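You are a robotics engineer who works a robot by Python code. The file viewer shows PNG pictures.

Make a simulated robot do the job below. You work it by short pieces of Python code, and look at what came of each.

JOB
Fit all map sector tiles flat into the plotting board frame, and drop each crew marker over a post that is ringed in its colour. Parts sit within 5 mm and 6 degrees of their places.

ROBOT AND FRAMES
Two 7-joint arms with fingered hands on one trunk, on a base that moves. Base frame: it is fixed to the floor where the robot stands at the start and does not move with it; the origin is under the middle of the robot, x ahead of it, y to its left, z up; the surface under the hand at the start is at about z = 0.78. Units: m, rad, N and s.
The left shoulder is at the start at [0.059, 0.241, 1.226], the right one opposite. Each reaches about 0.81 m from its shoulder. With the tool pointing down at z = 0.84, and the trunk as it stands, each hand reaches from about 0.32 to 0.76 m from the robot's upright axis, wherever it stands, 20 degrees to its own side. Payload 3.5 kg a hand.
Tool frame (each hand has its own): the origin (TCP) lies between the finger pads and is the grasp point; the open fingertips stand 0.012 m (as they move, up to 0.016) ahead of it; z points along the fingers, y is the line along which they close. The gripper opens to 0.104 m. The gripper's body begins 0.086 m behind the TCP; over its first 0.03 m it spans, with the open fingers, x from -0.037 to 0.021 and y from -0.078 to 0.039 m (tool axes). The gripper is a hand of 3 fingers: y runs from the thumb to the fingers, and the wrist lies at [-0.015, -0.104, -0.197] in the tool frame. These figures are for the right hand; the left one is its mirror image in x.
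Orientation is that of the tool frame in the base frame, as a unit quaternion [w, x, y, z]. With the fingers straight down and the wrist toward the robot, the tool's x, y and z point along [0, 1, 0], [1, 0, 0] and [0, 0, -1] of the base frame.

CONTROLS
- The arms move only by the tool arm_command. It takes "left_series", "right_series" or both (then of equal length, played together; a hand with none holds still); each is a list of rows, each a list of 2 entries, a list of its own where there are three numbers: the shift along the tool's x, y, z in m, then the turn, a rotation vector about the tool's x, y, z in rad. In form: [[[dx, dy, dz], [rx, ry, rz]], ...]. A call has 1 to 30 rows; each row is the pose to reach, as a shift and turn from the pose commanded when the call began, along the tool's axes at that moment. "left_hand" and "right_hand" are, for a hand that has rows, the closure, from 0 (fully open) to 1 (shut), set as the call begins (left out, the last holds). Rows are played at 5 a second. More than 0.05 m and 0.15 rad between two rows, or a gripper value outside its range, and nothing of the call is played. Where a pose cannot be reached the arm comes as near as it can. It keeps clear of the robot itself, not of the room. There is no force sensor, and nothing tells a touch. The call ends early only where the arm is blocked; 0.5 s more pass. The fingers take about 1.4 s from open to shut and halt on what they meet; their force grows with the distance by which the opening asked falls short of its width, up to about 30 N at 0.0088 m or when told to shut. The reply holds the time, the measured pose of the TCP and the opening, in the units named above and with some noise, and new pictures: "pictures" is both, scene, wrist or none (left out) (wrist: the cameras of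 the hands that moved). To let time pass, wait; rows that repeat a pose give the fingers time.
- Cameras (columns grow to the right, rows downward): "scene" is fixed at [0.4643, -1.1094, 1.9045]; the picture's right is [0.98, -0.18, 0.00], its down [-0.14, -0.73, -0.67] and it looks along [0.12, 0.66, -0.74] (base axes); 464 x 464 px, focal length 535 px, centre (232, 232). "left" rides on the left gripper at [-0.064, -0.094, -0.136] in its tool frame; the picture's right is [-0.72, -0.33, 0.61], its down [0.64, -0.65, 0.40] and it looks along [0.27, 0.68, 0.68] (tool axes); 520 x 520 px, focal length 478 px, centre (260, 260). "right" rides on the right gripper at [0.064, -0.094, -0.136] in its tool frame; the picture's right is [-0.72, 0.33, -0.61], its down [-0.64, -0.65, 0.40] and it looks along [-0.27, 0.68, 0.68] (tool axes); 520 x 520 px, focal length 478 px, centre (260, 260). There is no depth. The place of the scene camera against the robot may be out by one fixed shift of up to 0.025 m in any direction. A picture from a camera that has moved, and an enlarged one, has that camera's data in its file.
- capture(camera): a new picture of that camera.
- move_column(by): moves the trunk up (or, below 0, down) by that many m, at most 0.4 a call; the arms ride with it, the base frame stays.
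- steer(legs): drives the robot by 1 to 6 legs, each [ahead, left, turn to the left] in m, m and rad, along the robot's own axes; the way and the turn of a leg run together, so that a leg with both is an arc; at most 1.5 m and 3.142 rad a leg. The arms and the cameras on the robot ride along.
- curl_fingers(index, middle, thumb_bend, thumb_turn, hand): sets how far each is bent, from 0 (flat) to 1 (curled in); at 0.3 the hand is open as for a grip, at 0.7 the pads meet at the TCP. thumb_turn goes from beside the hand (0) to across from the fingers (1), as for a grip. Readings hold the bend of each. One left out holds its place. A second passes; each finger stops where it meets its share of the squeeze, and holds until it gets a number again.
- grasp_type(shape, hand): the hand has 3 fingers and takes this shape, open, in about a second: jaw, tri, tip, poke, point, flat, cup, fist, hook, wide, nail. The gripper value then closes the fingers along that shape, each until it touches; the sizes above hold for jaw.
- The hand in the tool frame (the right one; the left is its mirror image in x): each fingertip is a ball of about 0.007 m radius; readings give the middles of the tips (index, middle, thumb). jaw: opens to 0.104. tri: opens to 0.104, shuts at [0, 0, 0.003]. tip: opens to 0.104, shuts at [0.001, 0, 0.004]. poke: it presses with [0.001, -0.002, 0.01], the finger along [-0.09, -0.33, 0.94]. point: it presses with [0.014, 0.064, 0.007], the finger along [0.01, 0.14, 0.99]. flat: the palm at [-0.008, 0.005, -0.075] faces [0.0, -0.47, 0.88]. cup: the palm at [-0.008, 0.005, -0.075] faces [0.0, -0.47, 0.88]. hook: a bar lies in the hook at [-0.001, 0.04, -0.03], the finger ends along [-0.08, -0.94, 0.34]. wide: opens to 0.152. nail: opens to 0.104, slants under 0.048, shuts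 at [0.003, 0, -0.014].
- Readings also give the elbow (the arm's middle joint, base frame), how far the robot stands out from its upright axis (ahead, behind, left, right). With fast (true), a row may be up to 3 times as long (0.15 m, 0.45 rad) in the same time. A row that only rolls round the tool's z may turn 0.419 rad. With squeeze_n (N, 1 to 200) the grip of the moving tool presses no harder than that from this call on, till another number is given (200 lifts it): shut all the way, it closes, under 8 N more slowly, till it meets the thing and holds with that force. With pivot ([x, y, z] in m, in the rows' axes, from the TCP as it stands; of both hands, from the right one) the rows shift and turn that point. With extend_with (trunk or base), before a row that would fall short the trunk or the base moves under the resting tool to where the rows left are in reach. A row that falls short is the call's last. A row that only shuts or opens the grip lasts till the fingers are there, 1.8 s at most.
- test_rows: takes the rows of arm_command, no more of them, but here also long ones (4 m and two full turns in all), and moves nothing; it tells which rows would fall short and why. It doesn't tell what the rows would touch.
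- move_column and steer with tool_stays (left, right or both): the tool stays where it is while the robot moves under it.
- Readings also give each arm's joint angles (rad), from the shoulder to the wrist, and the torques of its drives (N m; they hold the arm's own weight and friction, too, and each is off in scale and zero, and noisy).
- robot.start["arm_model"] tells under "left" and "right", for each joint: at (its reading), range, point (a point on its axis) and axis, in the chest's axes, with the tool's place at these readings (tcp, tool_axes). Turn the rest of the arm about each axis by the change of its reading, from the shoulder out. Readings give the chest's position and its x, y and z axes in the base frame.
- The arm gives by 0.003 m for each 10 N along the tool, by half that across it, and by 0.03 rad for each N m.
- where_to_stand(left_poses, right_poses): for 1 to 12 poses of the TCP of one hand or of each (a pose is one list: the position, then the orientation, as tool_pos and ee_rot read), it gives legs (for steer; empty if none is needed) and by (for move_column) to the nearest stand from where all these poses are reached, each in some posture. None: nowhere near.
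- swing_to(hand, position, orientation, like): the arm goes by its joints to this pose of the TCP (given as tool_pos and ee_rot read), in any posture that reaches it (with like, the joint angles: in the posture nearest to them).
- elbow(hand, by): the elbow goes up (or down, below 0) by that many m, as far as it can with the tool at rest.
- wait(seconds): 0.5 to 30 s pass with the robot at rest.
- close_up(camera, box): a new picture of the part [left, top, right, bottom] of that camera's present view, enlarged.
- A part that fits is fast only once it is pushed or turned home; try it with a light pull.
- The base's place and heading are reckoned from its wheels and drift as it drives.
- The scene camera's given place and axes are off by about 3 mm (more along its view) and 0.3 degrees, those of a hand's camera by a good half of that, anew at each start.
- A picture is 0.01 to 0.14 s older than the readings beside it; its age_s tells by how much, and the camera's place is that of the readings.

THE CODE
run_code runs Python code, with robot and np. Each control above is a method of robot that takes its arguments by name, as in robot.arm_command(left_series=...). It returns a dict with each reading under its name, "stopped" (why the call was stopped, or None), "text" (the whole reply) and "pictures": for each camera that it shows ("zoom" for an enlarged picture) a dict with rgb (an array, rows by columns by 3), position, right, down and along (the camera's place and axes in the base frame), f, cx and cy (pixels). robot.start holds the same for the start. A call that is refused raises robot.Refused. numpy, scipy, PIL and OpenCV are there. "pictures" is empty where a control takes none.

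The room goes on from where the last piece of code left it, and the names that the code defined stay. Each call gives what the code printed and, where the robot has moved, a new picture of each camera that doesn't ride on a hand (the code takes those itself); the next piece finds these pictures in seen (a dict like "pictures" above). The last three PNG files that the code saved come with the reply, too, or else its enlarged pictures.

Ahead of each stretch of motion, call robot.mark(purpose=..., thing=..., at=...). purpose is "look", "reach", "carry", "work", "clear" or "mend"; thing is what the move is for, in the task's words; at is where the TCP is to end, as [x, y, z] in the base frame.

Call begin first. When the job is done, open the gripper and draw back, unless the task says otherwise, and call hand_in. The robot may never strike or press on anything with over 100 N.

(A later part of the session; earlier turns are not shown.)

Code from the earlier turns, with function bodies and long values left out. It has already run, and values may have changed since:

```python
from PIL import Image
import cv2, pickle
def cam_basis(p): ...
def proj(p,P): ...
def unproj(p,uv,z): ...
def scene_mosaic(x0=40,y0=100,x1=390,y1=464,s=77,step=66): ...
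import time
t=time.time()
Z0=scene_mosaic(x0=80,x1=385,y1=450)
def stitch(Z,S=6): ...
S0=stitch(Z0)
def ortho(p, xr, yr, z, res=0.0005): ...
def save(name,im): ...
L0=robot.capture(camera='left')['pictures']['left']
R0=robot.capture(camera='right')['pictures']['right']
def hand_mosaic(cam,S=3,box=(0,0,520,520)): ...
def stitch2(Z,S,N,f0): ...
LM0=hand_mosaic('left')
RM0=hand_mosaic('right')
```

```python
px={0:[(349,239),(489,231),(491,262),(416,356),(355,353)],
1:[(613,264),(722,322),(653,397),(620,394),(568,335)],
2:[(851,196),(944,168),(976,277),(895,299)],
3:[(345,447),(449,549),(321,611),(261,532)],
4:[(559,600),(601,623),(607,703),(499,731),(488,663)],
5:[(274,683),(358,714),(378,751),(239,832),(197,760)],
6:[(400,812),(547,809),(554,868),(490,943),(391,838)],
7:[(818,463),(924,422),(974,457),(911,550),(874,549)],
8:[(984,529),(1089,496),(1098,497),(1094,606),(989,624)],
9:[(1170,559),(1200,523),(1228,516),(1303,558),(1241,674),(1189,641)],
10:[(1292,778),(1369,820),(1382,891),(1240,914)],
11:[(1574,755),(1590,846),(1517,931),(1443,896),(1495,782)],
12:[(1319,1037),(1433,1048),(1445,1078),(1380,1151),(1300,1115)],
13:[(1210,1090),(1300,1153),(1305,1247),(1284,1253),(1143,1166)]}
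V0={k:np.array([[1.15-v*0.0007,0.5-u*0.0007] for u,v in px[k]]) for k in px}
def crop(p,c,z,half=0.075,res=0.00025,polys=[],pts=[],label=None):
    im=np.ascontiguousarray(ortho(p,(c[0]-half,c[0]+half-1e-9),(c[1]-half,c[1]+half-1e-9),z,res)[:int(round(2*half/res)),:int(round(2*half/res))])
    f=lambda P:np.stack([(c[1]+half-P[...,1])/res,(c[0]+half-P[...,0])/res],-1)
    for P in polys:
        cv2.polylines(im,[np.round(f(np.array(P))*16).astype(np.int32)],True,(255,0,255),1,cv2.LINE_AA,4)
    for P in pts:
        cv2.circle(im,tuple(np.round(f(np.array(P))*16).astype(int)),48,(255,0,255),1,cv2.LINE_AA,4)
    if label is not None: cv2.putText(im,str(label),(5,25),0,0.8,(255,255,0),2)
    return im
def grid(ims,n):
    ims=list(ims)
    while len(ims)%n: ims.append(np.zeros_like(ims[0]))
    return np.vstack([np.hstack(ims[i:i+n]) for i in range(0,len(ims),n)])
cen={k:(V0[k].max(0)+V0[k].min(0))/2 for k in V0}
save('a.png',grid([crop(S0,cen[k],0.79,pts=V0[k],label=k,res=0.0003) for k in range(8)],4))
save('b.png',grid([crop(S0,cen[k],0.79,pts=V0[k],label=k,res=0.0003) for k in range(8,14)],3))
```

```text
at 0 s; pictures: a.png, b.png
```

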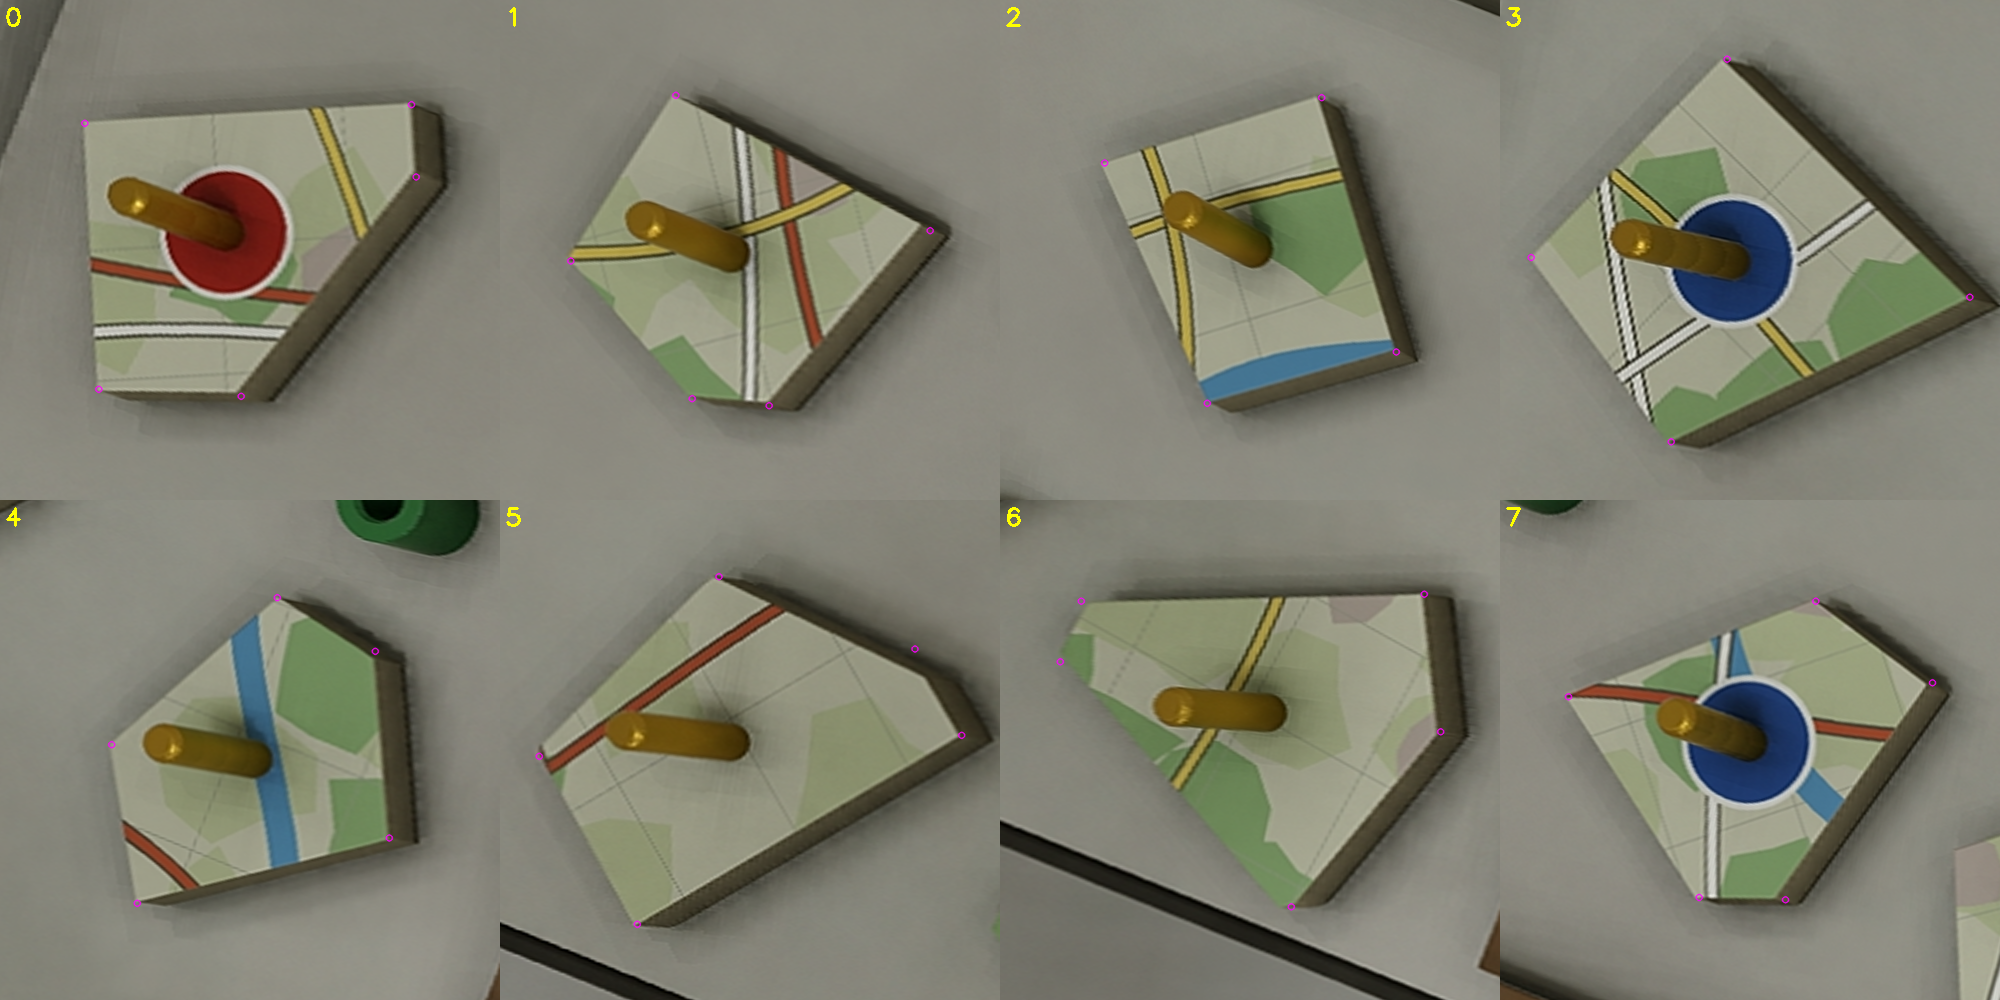

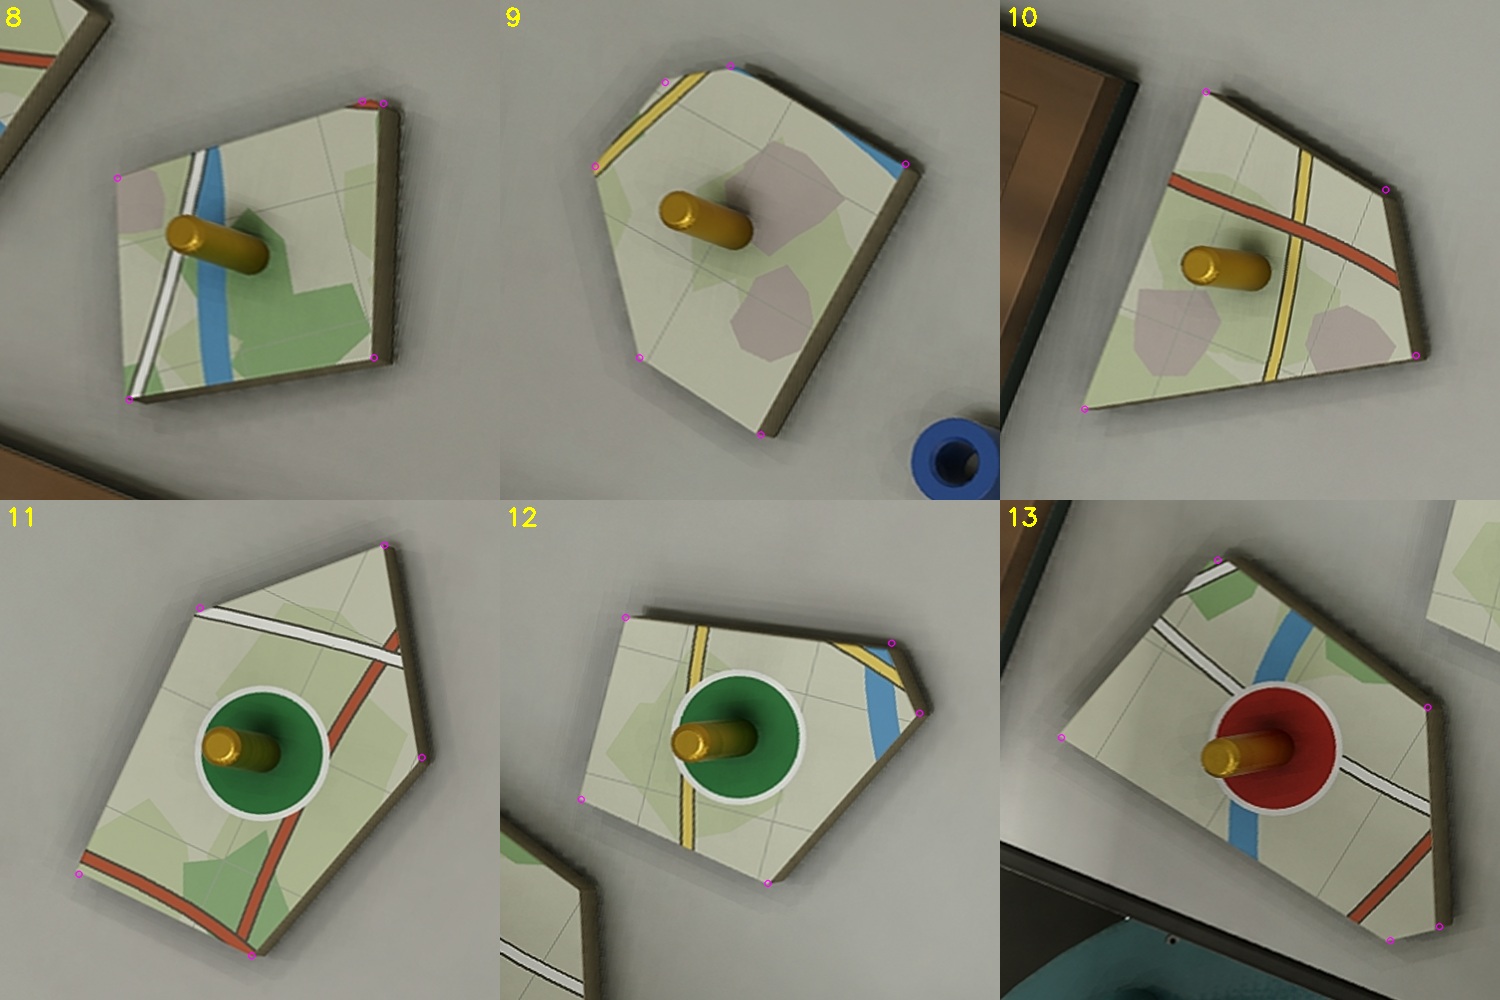

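```python
cp={0:[(84,123),(412,103),(416,176),(240,391),(98,390)],
1:[(175,95),(429,229),(267,403),(193,397),(70,261)],
2:[(103,162),(321,96),(395,351),(209,404)],
3:[(226,58),(468,296),(171,441),(31,257)],
4:[(277,97),(375,157),(389,335),(137,403),(110,244)],
5:[(216,76),(424,177),(461,234),(138,424),(37,251)],
6:[(84,101),(423,96),(439,230),(289,407),(59,159)],
7:[(67,195),(314,101),(428,184),(278,397),(200,397)],
8:[(117,178),(363,101),(379,104),(373,358),(127,399)],
9:[(93,172),(160,82),(232,67),(406,166),(261,434),(139,357)],
10:[(206,91),(383,196),(414,355),(84,409)],
11:[(384,44),(421,258),(252,456),(78,370),(198,108)],
12:[(126,117),(390,150),(420,213),(266,383),(81,299)],
13:[(218,58),(427,208),(437,425),(389,440),(61,237)]}
cp[8]=[(117,178),(379,96),(373,358),(127,399)]
V1={k:np.array([[cen[k][0]+0.075-v*0.0003,cen[k][1]+0.075-u*0.0003] for u,v in cp[k]]) for k in cp}
def area(P): return 0.5*np.sum(P[:,0]*np.roll(P[:,1],-1)-P[:,1]*np.roll(P[:,0],-1))
def centroid(P):
    Q=np.roll(P,-1,0);c=P[:,0]*Q[:,1]-P[:,1]*Q[:,0]
    return ((P+Q)*c[:,None]).sum(0)/(3*c.sum())
for k in V1:
    if area(V1[k])<0: V1[k]=V1[k][::-1].copy()
from scipy.ndimage import map_coordinates, gaussian_filter1d
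def sample(p,P3):
    uv=proj(p,P3)-0.5
    sh=uv.shape[:-1]
    u=uv.reshape(-1,uv.shape[-2],2).astype(np.float32)
    return cv2.remap(p['rgb'].astype(np.float32) if 'f32' not in p else p['f32'],u[...,0],u[...,1],cv2.INTER_LINEAR).reshape(*sh,3)
def edge_fit(p,a,b,z,rng=0.0012,trim=0.002,mode='color'):
    if 'f32' not in p: p['f32']=p['rgb'].astype(np.float32)
    L=np.linalg.norm(b-a);t=(b-a)/L;n=np.array([t[1],-t[0]]) # outward for ccw
    s=np.arange(trim,L-trim,0.0005);o=np.arange(-rng-0.0015,rng+0.00151,0.00005)
    P=a+s[:,None,None]*t+o[None,:,None]*n
    I=sample(p,np.concatenate([P,np.full(P.shape[:2]+(1,),z)],-1))
    I=gaussian_filter1d(I,1.5,axis=0)
    G=gaussian_filter1d(I,4,axis=1,order=1)
    g=np.linalg.norm(G,axis=2)
    g=np.sqrt(g)
    best=(-1,0,0)
    oo=np.arange(-rng,rng+1e-9,0.00005)
    fr=s/L
    for o1 in oo:
        idx=((o1*(1-fr)[None,:]+oo[:,None]*fr[None,:])-o[0])/0.00005
        i0=np.floor(idx).astype(int);w=idx-i0
        sc=(g[np.arange(len(s))[None,:],i0]*(1-w)+g[np.arange(len(s))[None,:],i0+1]*w).mean(1)
        j=sc.argmax()
        if sc[j]>best[0]: best=(sc[j],o1,oo[j])
    return a+best[1]*n,b+best[2]*n,best
def isect(l1,l2):
    a,b=l1[:2];c,d=l2[:2]
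    t=np.linalg.solve(np.array([b-a,c-d]).T,c-a)
    return a+t[0]*(b-a)
def refine(p,P,z,rng=0.0009):
    ls=[edge_fit(p,P[i],P[(i+1)%len(P)],z,rng) for i in range(len(P))]
    return np.array([isect(ls[i-1],ls[i]) for i in range(len(P))]),ls
V2={}
for k in V1:
    V2[k],ls=refine(S0,V1[k],0.79)
    P=V2[k];E=np.roll(P,-1,0)-P;an=np.arctan2(E[:,1],E[:,0]);ang=180-np.degrees((an-np.roll(an,1))%(2*np.pi))
    print(k,'A %.0f'%(area(P)*1e6),'len',np.round(np.linalg.norm(E,axis=1)*1000,1),'ang',np.round(ang,1),'shift',np.round(np.linalg.norm(P-V1[k],axis=1)*1000,1))
print(sum(area(V2[k]) for k in V2))
save('a.png',grid([crop(S0,cen[k],0.79,polys=[V2[k]],pts=[centroid(V2[k])],label=k,res=0.0004) for k in range(14)],5))
fc=[(748,597),(1146,757),(1190,858),(1083,1123),(612,937),(1219,785),(733,564),(1257,771),(1089,1178),(571,968)]
FC=np.array([[1.15-v*0.0007,0.5-u*0.0007] for u,v in fc])
save('b.png',grid([crop(S0,c,0.79,half=0.02,pts=[c],label=i,res=0.000125) for i,c in enumerate(FC)],5))
```

```text
0 A 6397 len [41.7 84.7 21.1 98.3 80.7] ang [ 93.7 128.5 137.3  90.3  90.2] shift [0.3 1.2 1.  0.6 0.6]
1 A 5525 len [54.7 22.9 71.6 86.2 58.1] ang [106.9 135.6 128.2  74.7  94.7] shift [1.1 1.6 1.  0.9 0.9]
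2 A 4965 len [58.  79.5 68.3 78.5] ang [98.5 89.  89.4 83.1] shift [0.7 0.5 1.  0.9]
3 A 7678 len [ 69.2  99.7 103.1  83.2] ang [ 99.1 101.3  70.   89.6] shift [0.6 0.9 0.7 1.2]
4 A 5180 len [48.  78.  54.3 34.3 67.3] ang [121.7  85.4  99.7 127.2 106. ] shift [0.3 0.4 1.1 0.5 0.3]
5 A 6997 len [ 60.3 112.6  20.5  70.4  74.3] ang [105.3  89.1  89.5 146.3 109.7] shift [0.4 0.9 0.8 0.1 1.1]
6 A 6680 len [103.   69.3  42.2 100.4  18.6] ang [109.2  82.3 133.7  94.9 119.9] shift [1.  1.1 1.2 0.8 0.9]
7 A 5527 len [23.3 78.8 42.  80.2 72.2] ang [123.9 124.8  91.3 122.3  77.7] shift [1.  1.2 0.5 0.2 0.8]
8 A 5537 len [74.9 78.7 82.6 66.2] ang [ 83.2 100.9  71.1 104.9] shift [0.7 0.6 0.1 0.4]
9 A 6225 len [42.5 91.8 58.  22.1 34.3 57.9] ang [136.7  85.3  92.1 139.7 138.1 128.1] shift [0.1 1.1 0.8 1.5 1.5 0.9]
10 A 5612 len [100.5  49.1  62.3 102.4] ang [ 60.2  88.2 131.5  80.2] shift [1.  1.2 0.5 0.7]
11 A 7507 len [85.2 58.8 76.9 65.7 59.8] ang [134.6  91.  104.7 130.   79.7] shift [1.5 0.8 0.2 1.2 0.5]
12 A 5330 len [62.2 67.9 21.5 78.8 56.5] ang [ 99.8 107.1 113.1 122.7  97.2] shift [0.7 0.6 0.9 1.1 0.2]
13 A 7093 len [116.2  15.2  65.8  77.9  72.5] ang [ 80.8 133.4 101.9 129.4  94.5] shift [0.9 0.8 1.1 0.6 1.2]
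0.0862528468310964
at 0 s; pictures: a.png, b.png
```

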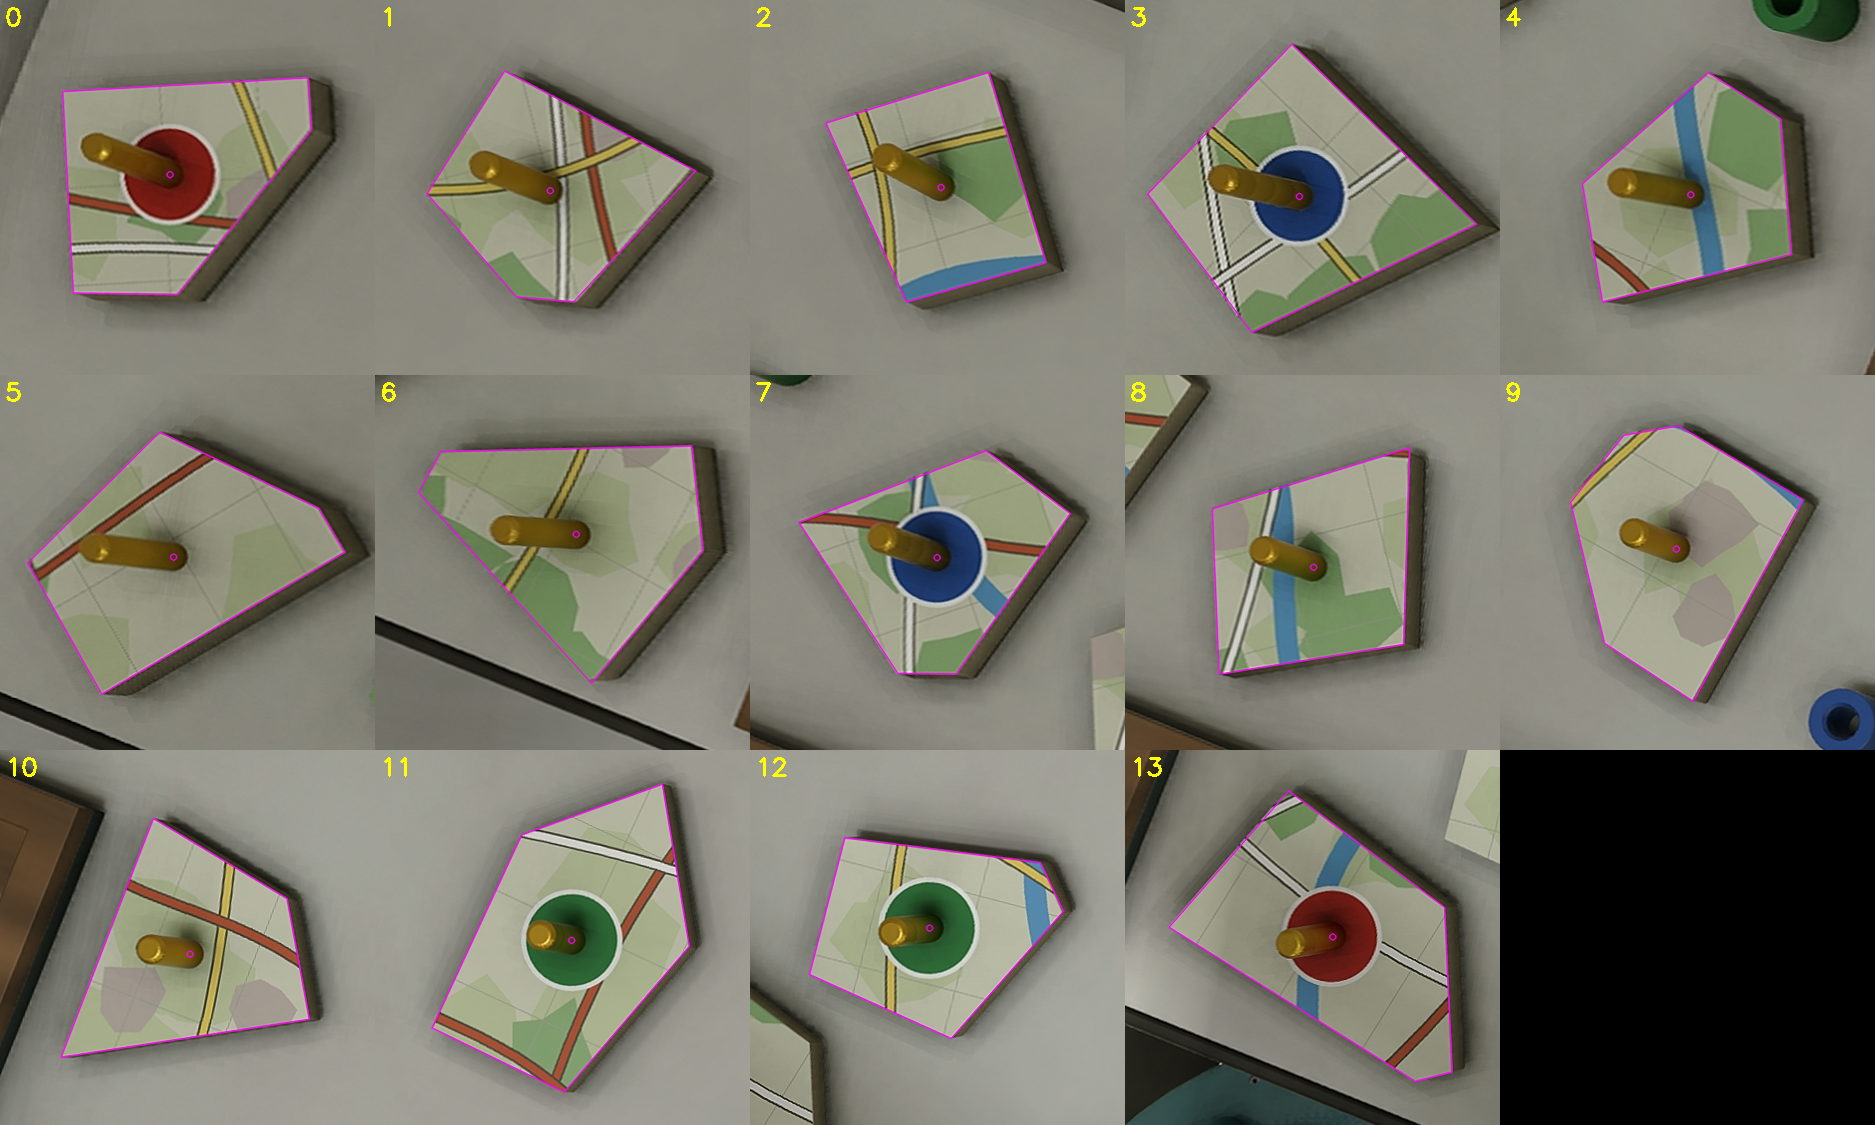

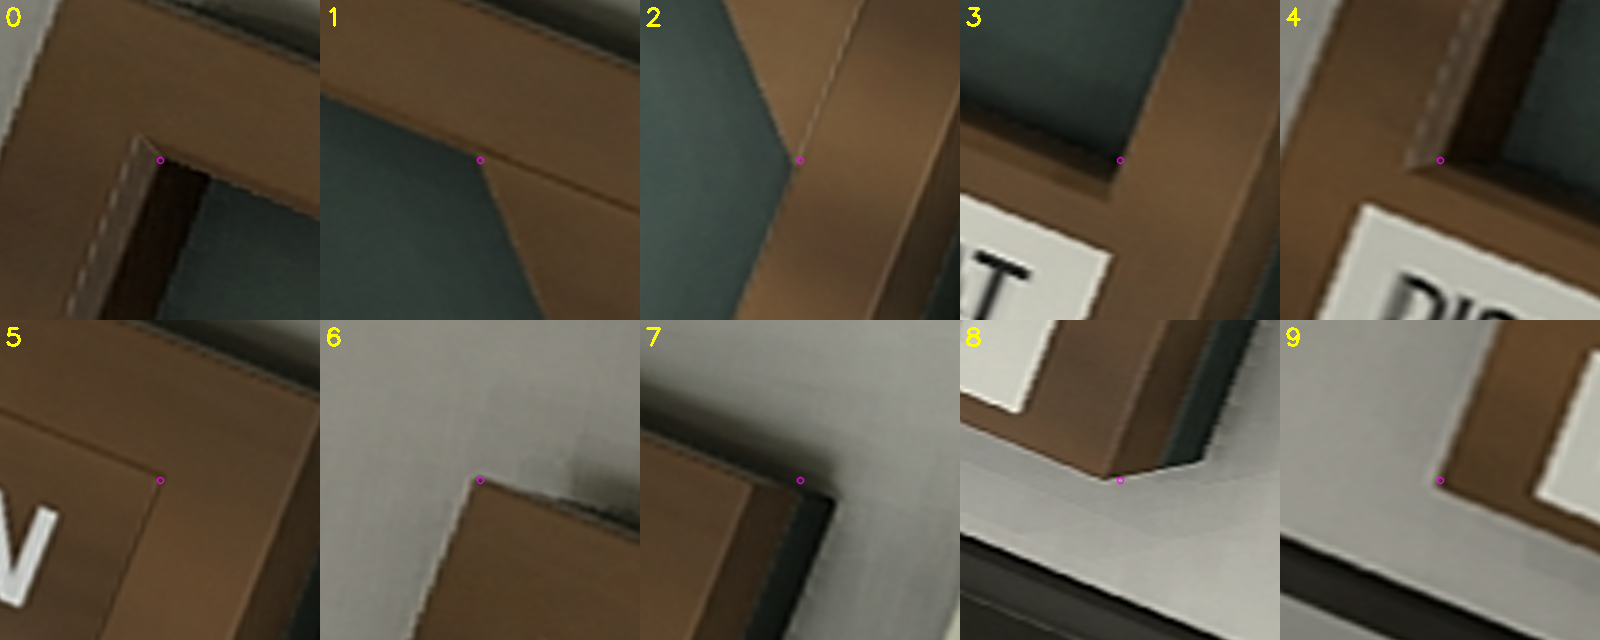

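```python
from scipy.optimize import least_squares
from scipy.spatial.transform import Rotation as Rot
def adj(p,dp,dr):
    q=dict(p);R=Rot.from_rotvec(dr).as_matrix()
    q['position']=np.array(p['position'])+dp
    for k in ['right','down','along']: q[k]=R@np.array(p[k])
    return q
def P3(P,z): return np.concatenate([P,np.full(P.shape[:-1]+(1,),z)],-1)
# rough matches by eye (mosaic px)
Lm={2:[(1211,84),(1349,99),(1265,211),(1123,204)],1:[(1054,432),(1030,569),(987,601),(888,603),(897,501)],4:[(1146,883),(1241,991),(1089,1163),(1009,1066),(1060,897)],
 7:[(1547,221),(1501,437),(1312,432),(1427,259)],6:[(1254,1251),(1348,1372)],3:[(695,934),(874,951)]}
Rm={7:[(387,75),(385,203),(432,247),(588,265),(555,186)],8:[(552,331),(712,437),(638,527),(481,412)],2:[(604,87),(701,163),(722,81)],10:[(792,963),(608,1115)],9:[(763,575),(740,679)],13:[(357,1458)],11:[(1021,1467),(1141,1388)]}
for nm,M,cam in (('L',Lm,LM0),('R',Rm,RM0)):
    for k in M:
        for uv in M[k]:
            w=unproj(cam,uv,0.79)[:2];d=V2[k]-w;i=np.linalg.norm(d,axis=1).argmin()
            print(nm,k,i,np.round(-d[i]*1000,1),end=' | ')
        print()
```

```text
L 2 2 [27.2 24.4] | L 2 1 [26.  23.5] | L 2 0 [25.  24.4] | L 2 3 [27.3 25.4] | 
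L 1 3 [27.  30.1] | L 1 1 [21.8  5.1] | L 1 0 [-16.7  -7.5] | L 1 0 [26.2 30. ] | L 1 4 [27.4 29.4] | 
L 4 4 [4.7 2.1] | L 4 2 [20.7 30.3] | L 4 0 [-25.   23.8] | L 4 0 [23.8 32.2] | L 4 4 [23.5 31.9] | 
L 7 3 [-1.7 -8.6] | L 7 0 [23.5 26.5] | L 7 4 [23.9 26.3] | L 7 3 [24.6 25.1] | 
L 6 3 [21.9 32.3] | L 6 3 [-21.3  27.8] | 
L 3 3 [26.5 34.3] | L 3 2 [25.1 32.4] | 
R 7 4 [23.2 25.8] | R 7 0 [21.1 25.8] | R 7 0 [21.3  2.3] | R 7 3 [-2.2 -8.3] | R 7 3 [23.2 25.3] | 
R 8 3 [21.4 24.9] | R 8 2 [21.  24.8] | R 8 1 [21.7 24.9] | R 8 0 [20.7 25. ] | 
R 2 0 [26.1 25.5] | R 2 1 [26.2 25.4] | R 2 2 [25.2 24.7] | 
R 10 3 [19.7 22.2] | R 10 0 [18.3 23.6] | 
R 9 5 [21.7 23.7] | R 9 0 [19.7 22.9] | 
R 13 4 [17.5 22.8] | 
R 11 2 [19.7 20.1] | R 11 3 [19.2 19.3] |
at 0 s; pictures: none, as the robot has not moved
```

```python
obs=[]
for nm,M,cam in (('L',Lm,LM0),('R',Rm,RM0)):
    for k in M:
        for uv in M[k]:
            w=unproj(cam,uv,0.79)[:2]-[0.023,0.027];d=V2[k]-w;i=np.linalg.norm(d,axis=1).argmin()
            obs.append((nm,proj(S0,P3(V2[k][i],0.79)),np.array(uv,float)))
def cams(x):
    return adj(S0,x[0:3],x[3:6]),{'L':adj(LM0,x[6:9],x[9:12]),'R':adj(RM0,x[12:15],x[15:18])},x[18]
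def resid(x,obs,sig=0.0005):
    s,h,z=cams(x);r=[]
    for nm,a,b in obs: r+=list((unproj(s,a,z)-unproj(h[nm],b,z))[:2]/sig)
    pri=np.array([.015]*3+[.004]*3+([.0015]*3+[.003]*3)*2)
    return np.r_[r,x[:18]/pri]
x0=np.zeros(19);x0[18]=0.79
sol=least_squares(resid,x0,args=(obs,),x_scale=0.001,loss='soft_l1')
cov=np.linalg.inv(sol.jac.T@sol.jac)
print(np.round(sol.x*1000,1));print(np.round(np.sqrt(np.diag(cov))*1000,1));print(np.round(sol.fun[:-18],1))
s,h,z=cams(sol.x)
ims=[]
for hand in ('left','right'):
    T=np.array(robot.start[hand+'_tool_pos']);q=robot.start[hand+'_ee_rot'];R=Rot.from_quat([q[1],q[2],q[3],q[0]]).as_matrix()
    tips=T+np.array(robot.start[hand+'_fingertips'])@R.T
    im=S0['rgb'].copy()
    uv=proj(s,tips)
    for u,t in zip(uv,tips): cv2.circle(im,tuple(np.round(u).astype(int)),int(0.007*s['f']/((t-s['position'])@s['along'])),(255,0,255),1)
    c=uv.mean(0).astype(int)
    ims.append(im[c[1]-130:c[1]+130,c[0]-280:c[0]+200])
save('a.png',cv2.resize(np.hstack(ims),None,fx=1.5,fy=1.5))
```

```text
[ 1.710e+01  8.100e+00  1.060e+01  4.500e+00  7.000e-01 -2.000e+00
  0.000e+00 -5.000e-01 -1.200e+00  2.000e-01  1.100e+00  2.400e+00
 -1.000e-01  4.000e-01  1.000e+00  1.700e+00  2.200e+00 -1.200e+00
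  7.888e+02]
[3.7 8.1 6.8 1.7 1.8 2.4 1.3 1.5 1.6 1.7 2.  2.6 1.3 1.4 1.6 1.6 1.5 2.3
 3.7]
[-0.3 -0.7 -0.7  0.9  1.5  1.5 -0.2 -0.  -1.4 -4.7  3.9  2.1  2.3  2.3
  1.2 -0.   0.1 -0.6 -0.  -0.9  3.2  0.8 -0.   1.1 -1.3  0.2  0.4 -1.8
  0.3 -0.7 -0.9 -0.2  0.7  1.2 -0.7  0.3 -1.1 -0.6 -0.  -0.6 -0.4 -0.9
 -0.9  0.2 -1.4  1.6  1.3  0.7  0.4  0.3 -0.7 -0.7 -0.5  0.5  1.   0.2
  2.6 -2.1 -1.  -2.   0.6 -0.  -3.7  0.4 -3.3 -1.1  1.1  0.8  0.2 -0.1
  0.7 -1.3 -0.1 -1.1  2.4  0.1 -0.1  1.2 -2.4  0.4 -0.1  0.2]
at 0 s; pictures: a.png
```

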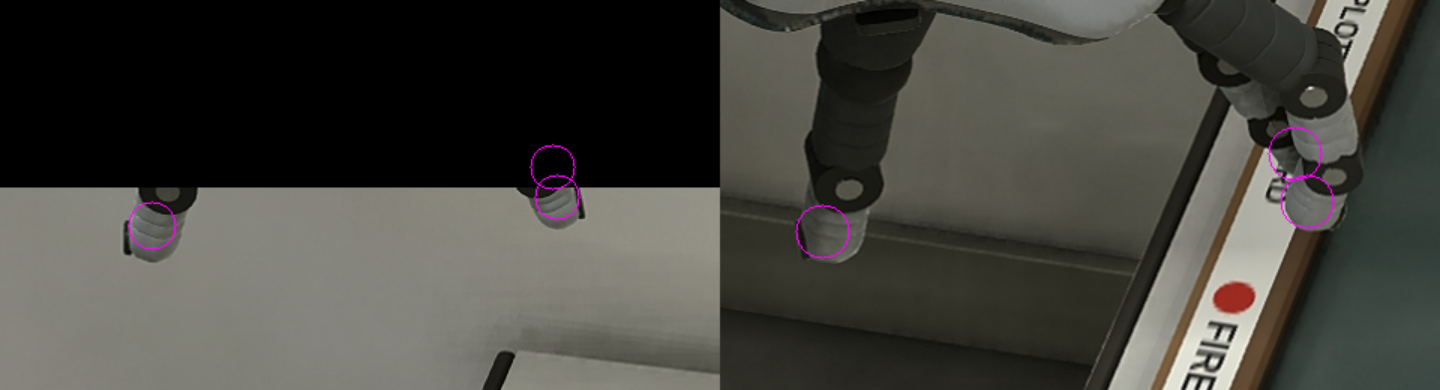

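```python
SC,HC,zt=cams(sol.x)
Vpix={k:proj(S0,P3(V2[k],0.79)) for k in V2}
V={k:unproj(SC,Vpix[k],zt)[:,:2] for k in V2}
FCp=proj(S0,P3(FC,0.79))
FC1=unproj(SC,FCp,zt+0.004)[:,:2]
print(FC1)
# table frame axes
e=FC1[5]-FC1[0];th=np.arctan2(e[1],e[0]);print(np.degrees(th),np.linalg.norm(e),np.linalg.norm(FC1[0]-FC1[4]))
ims=[]
for i in [0,4,3,7,8,6]:
    c=FCp[i].astype(int);im=S0['rgb'][c[1]-40:c[1]+40,c[0]-40:c[0]+40]
    im=cv2.resize(im,None,fx=6,fy=6,interpolation=cv2.INTER_CUBIC);im=(255*(im/255.)**0.6).astype(np.uint8)
    cv2.putText(im,'%d %d,%d'%(i,c[0]-40,c[1]-40),(5,20),0,0.6,(255,255,0),1);ims.append(im)
for c in [proj(SC,P3(centroid(V[9]),zt+0.012)),np.array([480+1080*1830/1792,600+1318*1830/1792]),Vpix[7][2]]:
    c=c.astype(int);im=S0['rgb'][c[1]-40:c[1]+40,c[0]-40:c[0]+40]
    im=cv2.resize(im,None,fx=6,fy=6,interpolation=cv2.INTER_CUBIC);im=(255*(im/255.)**0.6).astype(np.uint8)
    cv2.putText(im,'%d,%d'%(c[0]-40,c[1]-40),(5,20),0,0.6,(255,255,0),1);ims.append(im)
save('a.png',grid(ims,3))
```

```text
[[ 0.75347596  0.00118034]
 [ 0.63951407 -0.28118631]
 [ 0.56803455 -0.31222074]
 [ 0.38078433 -0.23583446]
 [ 0.51302589  0.09856647]
 [ 0.6195897  -0.33291448]
 [ 0.77686231  0.01178306]
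 [ 0.62941759 -0.35988267]
 [ 0.3418738  -0.23999545]
 [ 0.49112958  0.12780723]]
-111.8381134386125 0.3599234381471867 0.2594230020723451
at 0 s; pictures: a.png
```

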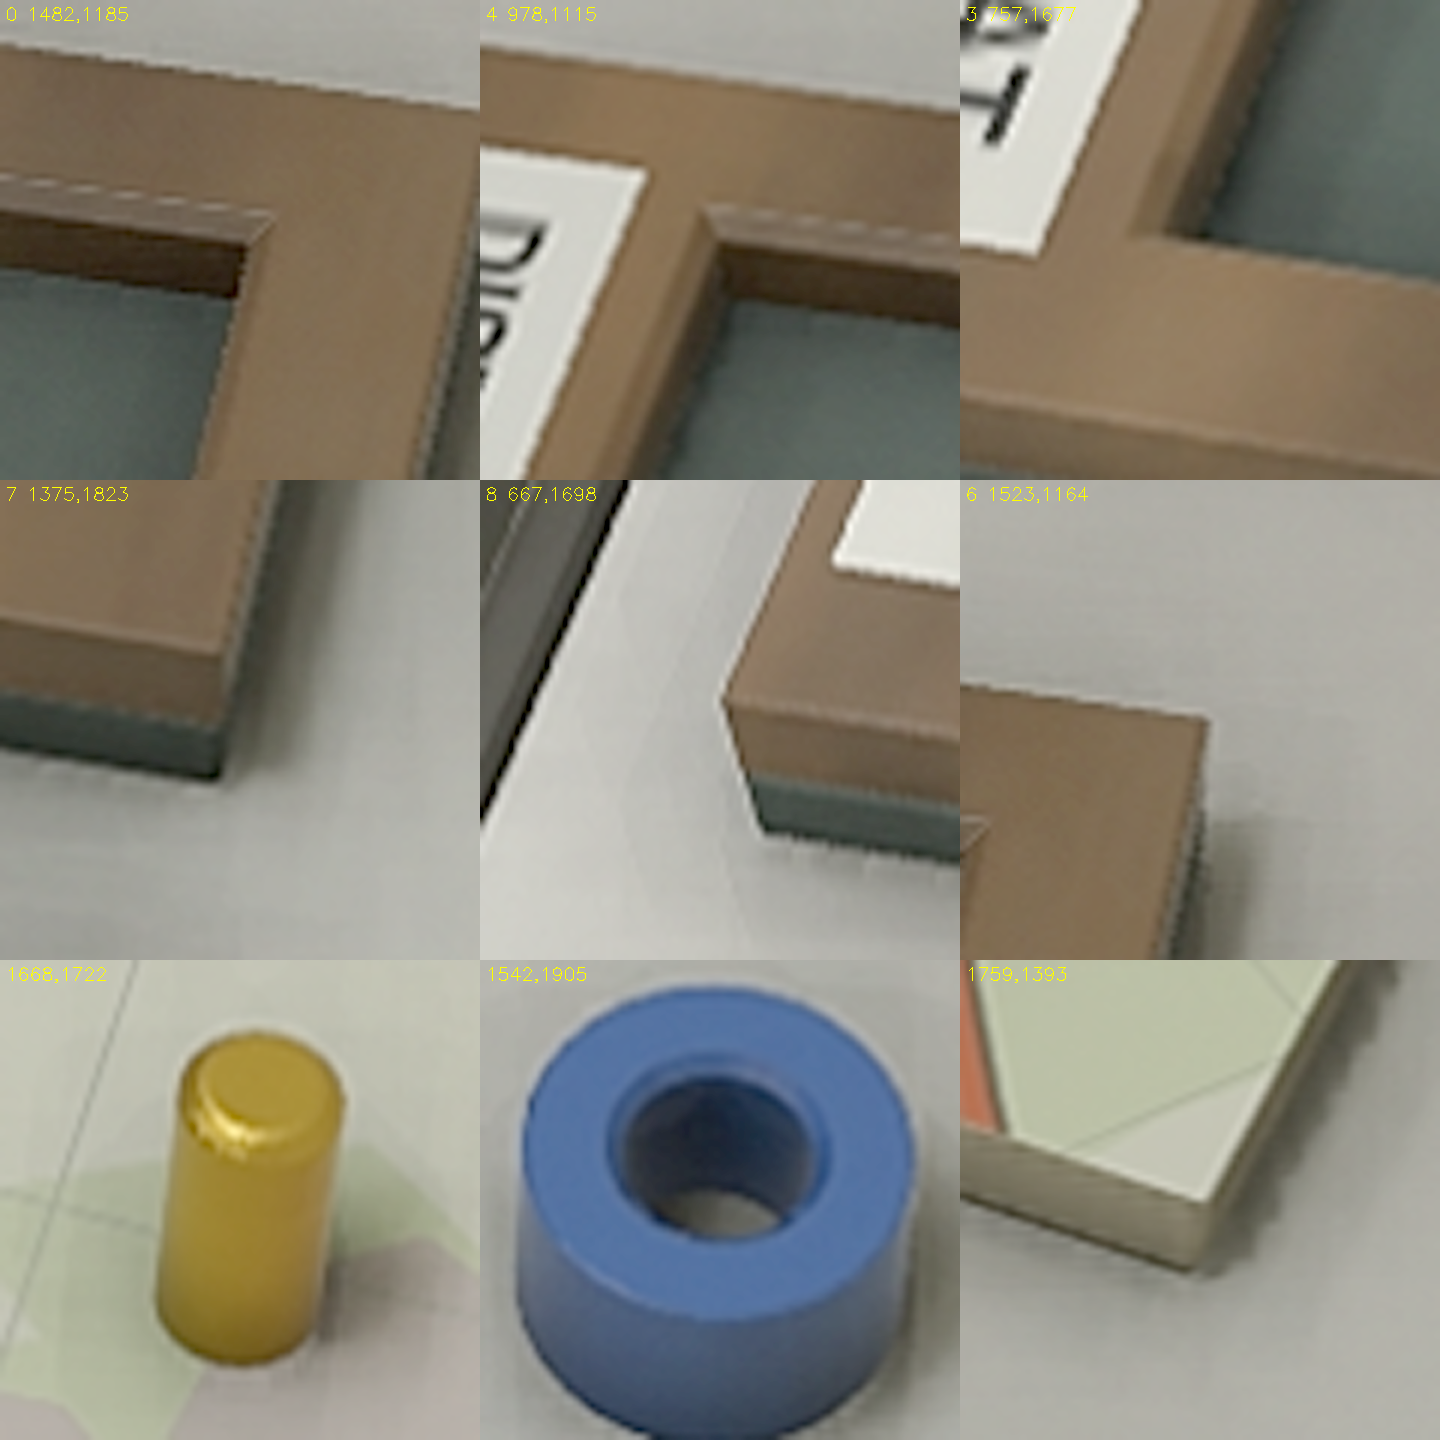

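```python
from scipy.optimize import minimize_scalar
def hgt(top,bot,ztop=None,zbot=None,cam=None):
    cam=cam or SC
    if ztop is not None:
        P=unproj(cam,top,ztop);f=lambda h:np.linalg.norm(proj(cam,P-[0,0,h])-bot)
    else:
        P=unproj(cam,bot,zbot);f=lambda h:np.linalg.norm(proj(cam,P+[0,0,h])-top)
    r=minimize_scalar(f,bounds=(0,0.06),method='bounded',options={'xatol':1e-6});return round(r.x*1000,2),round(r.fun,2)
o=lambda a,b:np.array(a)+np.array(b)/6
print('tile',hgt(o((1759,1393),(247,242)),o((1759,1393),(234,312)),ztop=zt))
print('frame',hgt(o((1375,1823),(220,175)),o((1375,1823),(220,300)),zbot=zt-.008),hgt(o((1375,1823),(220,243)),o((1375,1823),(220,300)),zbot=zt-.008))
print('frame',hgt(o((667,1698),(241,217)),o((667,1698),(283,353)),zbot=zt-.008),hgt(o((667,1698),(268,293)),o((667,1698),(283,353)),zbot=zt-.008))
print('post',hgt(o((1668,1722),(263,123)),proj(SC,P3(centroid(V[9]),zt)),zbot=zt))
dep=(P3(centroid(V[9]),zt+.02)-SC['position'])@SC['along'];print('post d',165/6*dep/SC['f'])
m=unproj(SC,o((1542,1905),(238,190)),zt+0.008);dep=(m-SC['position'])@SC['along'];print('marker',np.array([392,193,222])/6*dep/SC['f'],hgt(o((1542,1905),(238,190)),o((1542,1905),(230,322)),zbot=zt-.008))
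zT=zt-0.008;zF=zT+0.006;zW=zF+0.008
print(hgt(o((1482,1185),(248,247)),o((1482,1185),(236,298)),zbot=zF))
for nm,uv,z in [('0top',o((1482,1185),(277,215)),zW),('0floor',o((1482,1185),(236,298)),zF),('4top',o((978,1115),(223,205)),zW),('4floor',o((978,1115),(255,298)),zF),('3top',o((757,1677),(170,232)),zW),('5',FCp[5],zW),('1',FCp[1],zW),('2',FCp[2],zW),('6',o((1523,1164),(251,240)),zW),('7',o((1375,1823),(220,175)),zW),('8',o((667,1698),(241,217)),zW),('9',FCp[9],zW)]:
    w=unproj(SC,uv,z)[:2]-FC1[4];c,s_=np.cos(th),np.sin(th)
    print(nm,np.round(1000*np.array([c*w[0]+s_*w[1],-s_*w[0]+c*w[1]]),1))
```

```text
tile (np.float64(8.24), np.float64(0.49))
frame (np.float64(15.54), np.float64(0.08)) (np.float64(7.17), np.float64(0.02))
frame (np.float64(16.76), np.float64(0.89)) (np.float64(7.37), np.float64(0.19))
post (np.float64(26.79), np.float64(0.63))
post d 0.011631746440286247
marker [0.02666599 0.01312892 0.01510166] (np.float64(16.61), np.float64(0.33))
(np.float64(6.07), np.float64(1.71))
0top [ -0.8 261.9]
0floor [  1.4 259. ]
4top [-1.9 -2. ]
4floor [0.6 0.7]
3top [361.1  -3.1]
5 [362.2 259.7]
1 [306.9 259. ]
2 [362.2 204.2]
6 [-16.1 277.8]
7 [378.3 276.2]
8 [377. -33.]
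9 [-17.  -30.4]
at 0 s; pictures: none, as the robot has not moved
```

```python
R2=lambda a:np.array([[np.cos(a),-np.sin(a)],[np.sin(a),np.cos(a)]])
def offset(P,d):
    E=np.roll(P,-1,0)-P;N=np.stack([E[:,1],-E[:,0]],1)/np.linalg.norm(E,axis=1)[:,None]
    ls=[(P[i]+d*N[i],P[(i+1)%len(P)]+d*N[i]) for i in range(len(P))]
    return np.array([isect(ls[i-1],ls[i]) for i in range(len(P))])
C0={k:centroid(V[k]) for k in V}
SH={k:(V[k]-C0[k]) for k in V}
W,H=0.359,0.258
FR=np.array([[0,0],[W,0],[W,H-0.054],[W-0.054,H],[0,H]])
print(area(FR),sum(area(SH[k]) for k in SH))
G={k:offset(SH[k],0.0007)*1000 for k in SH};FRm=FR*1000
print(sum(area(G[k]) for k in G))
def ov(A,B):
    a,_=cv2.intersectConvexConvex(A.astype(np.float32),B.astype(np.float32));return a
Gs={k:offset(G[k],-2.5) for k in G}
def elen(P): return np.linalg.norm(np.roll(P,-1,0)-P,axis=1)
sols=[];cnt=[0]
def ok(k,a,t,placed):
    Q=Gs[k]@R2(a).T+t
    if abs(ov(Q,FRm)-area(Q))>3: return False
    for j,(aa,tt) in placed.items():
        if ov(Q,Gs[j]@R2(aa).T+tt)>2: return False
    return True
def dist_edge(p,P):
    E=np.roll(P,-1,0)-P;s=np.clip(((p-P)*E).sum(1)/(E*E).sum(1),0,1);return np.linalg.norm(P+s[:,None]*E-p,axis=1).min()
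best=[0,None]
def rec(placed):
    cnt[0]+=1
    if len(placed)>best[0]: best[0]=len(placed);best[1]=dict(placed)
    if len(placed)==14: sols.append(dict(placed));return
    polys={j:G[j]@R2(a).T+t for j,(a,t) in placed.items()}
    bestc=None
    for j,P in polys.items():
        for i in range(len(P)):
            p,q=P[i],P[(i+1)%len(P)];m=(p+q)/2;L=np.linalg.norm(q-p)
            if L<30 or dist_edge(m,FRm)<5 or any(dist_edge(m,Q)<5 for jj,Q in polys.items() if jj!=j): continue
            cand=[]
            for k in G:
                if k in placed: continue
                for e,l in enumerate(elen(G[k])):
                    if abs(l-L)<5:
                        u,v=G[k][e],G[k][(e+1)%len(G[k])]
                        a=np.arctan2(*(p-q)[::-1])-np.arctan2(*(v-u)[::-1]);t=m-R2(a)@((u+v)/2)
                        if ok(k,a,t,placed): cand.append((k,a,t))
            if cand and (bestc is None or len(cand)<len(bestc)): bestc=cand
    for k,a,t in bestc or []:
        placed[k]=(a,t);rec(placed);del placed[k]
t0=time.time()
for ci in [0,1,4]:
  for k in G:
    P=G[k];E=np.roll(P,-1,0)-P;an=np.arctan2(E[:,1],E[:,0]);ang=180-np.degrees((an-np.roll(an,1))%(2*np.pi))
    for i in np.where(abs(ang-90)<2)[0]:
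        e=FRm[(ci+1)%5]-FRm[ci];a=np.arctan2(e[1],e[0])-an[i]+np.radians(ang[i]-90)/-2*0;t=FRm[ci]-R2(a)@P[i]
        best=[0,None];rec({k:(a,t)});print(ci,k,i,best[0],cnt,len(sols))
print(time.time()-t0)
```

```text
0.091164 0.08912093643201363
92288.61265458653
0 0 3 10 [3353] 0
0 0 4 11 [3366] 0
0 2 1 11 [6090] 0
0 2 2 11 [11742] 0
0 3 3 11 [26583] 0
0 5 1 11 [30268] 0
0 5 2 11 [41890] 0
0 7 2 10 [62539] 0
0 9 2 11 [78477] 0
0 10 1 11 [98009] 0
0 11 1 11 [100098] 0
1 0 3 11 [106458] 0
1 0 4 12 [106488] 0
1 2 1 10 [108114] 0
1 2 2 11 [114726] 0
1 3 3 11 [128783] 0
1 5 1 11 [136971] 0
1 5 2 11 [151574] 0
1 7 2 11 [175636] 0
Traceback (most recent call last):
  File "code11", line 47, in rec
    placed[k]=(a,t);rec(placed);del placed[k]
                    ~~~^^^^^^^^
  File "code11", line 44, in rec
    if ok(k,a,t,placed): cand.append((k,a,t))
       ~~^^^^^^^^^^^^^^
  File "code11", line 19, in ok
    Q=Gs[k]@R2(a).T+t
            ~~^^^
  File "code11", line 1, in <lambda>
    R2=lambda a:np.array([[np.cos(a),-np.sin(a)],[np.sin(a),np.cos(a)]])
                ~~~~~~~~^^^^^^^^^^^^^^^^^^^^^^^^^^^^^^^^^^^^^^^^^^^^^^^^
<run_path>.BrokenOff: this piece has run for an hour
at 0 s; pictures: none, as the robot has not moved
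```

```python
def tile_tex(p,c,z,a=0,half=0.075,res=0.00025):
    # image in local frame: x right, y up, local = R(-a)(w-c)
    n=int(round(2*half/res));g=(np.arange(n)+0.5)*res-half
    X,Y=np.meshgrid(g,-g);Wd=np.stack([X,Y],-1)@R2(a).T+c
    uv=proj(p,P3(Wd,z)).astype(np.float32)-0.5
    return cv2.remap(p['rgb'],uv[...,0],uv[...,1],cv2.INTER_CUBIC),X,Y
def inside(P,X,Y,m=0):
    E=np.roll(P,-1,0)-P;N=np.stack([E[:,1],-E[:,0]],1)/np.linalg.norm(E,axis=1)[:,None]
    return np.all([(X-P[i,0])*N[i,0]+(Y-P[i,1])*N[i,1]<-m for i in range(len(P))],0)
GA={};ims=[]
for k in range(14):
    im,X,Y=tile_tex(SC,C0[k],zt)
    g=im.astype(np.float32).mean(2);g1=cv2.GaussianBlur(g,(0,0),1.2);med=cv2.medianBlur(g.astype(np.uint8),11).astype(np.float32)
    r=(med-g1)
    hsv=cv2.cvtColor(im,cv2.COLOR_RGB2HSV)
    bad=((hsv[...,1]>115)|(abs(r)>16)|(g<70)).astype(np.uint8);bad=cv2.dilate(bad,np.ones((11,11),np.uint8))>0
    m=inside(SH[k],X,Y,0.002)&~bad
    r=np.clip(r,-3,8)[m];r-=r.mean();x=X[m];y=Y[m]
    def sc(a):
        t=0
        for b in (a,a+np.pi/2):
            u=x*np.cos(b)+y*np.sin(b);h=np.bincount(((u+.08)/.0001).astype(int),r,1600);h=gaussian_filter1d(h,3);t+=(h.clip(0)**3).sum()
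        return t
    A=np.radians(np.arange(0,90,0.25));s_=[sc(a) for a in A];GA[k]=A[np.argmax(s_)]
    im,X,Y=tile_tex(SC,C0[k],zt,GA[k],res=0.0004);im[~inside(SH[k]@R2(GA[k]),X,Y)]=40
    cv2.putText(im,'%d %.1f'%(k,np.degrees(GA[k])),(5,25),0,0.8,(255,255,0),2);ims.append(im)
save('a.png',grid(ims,5))
```

```text
at 0 s; pictures: a.png
```

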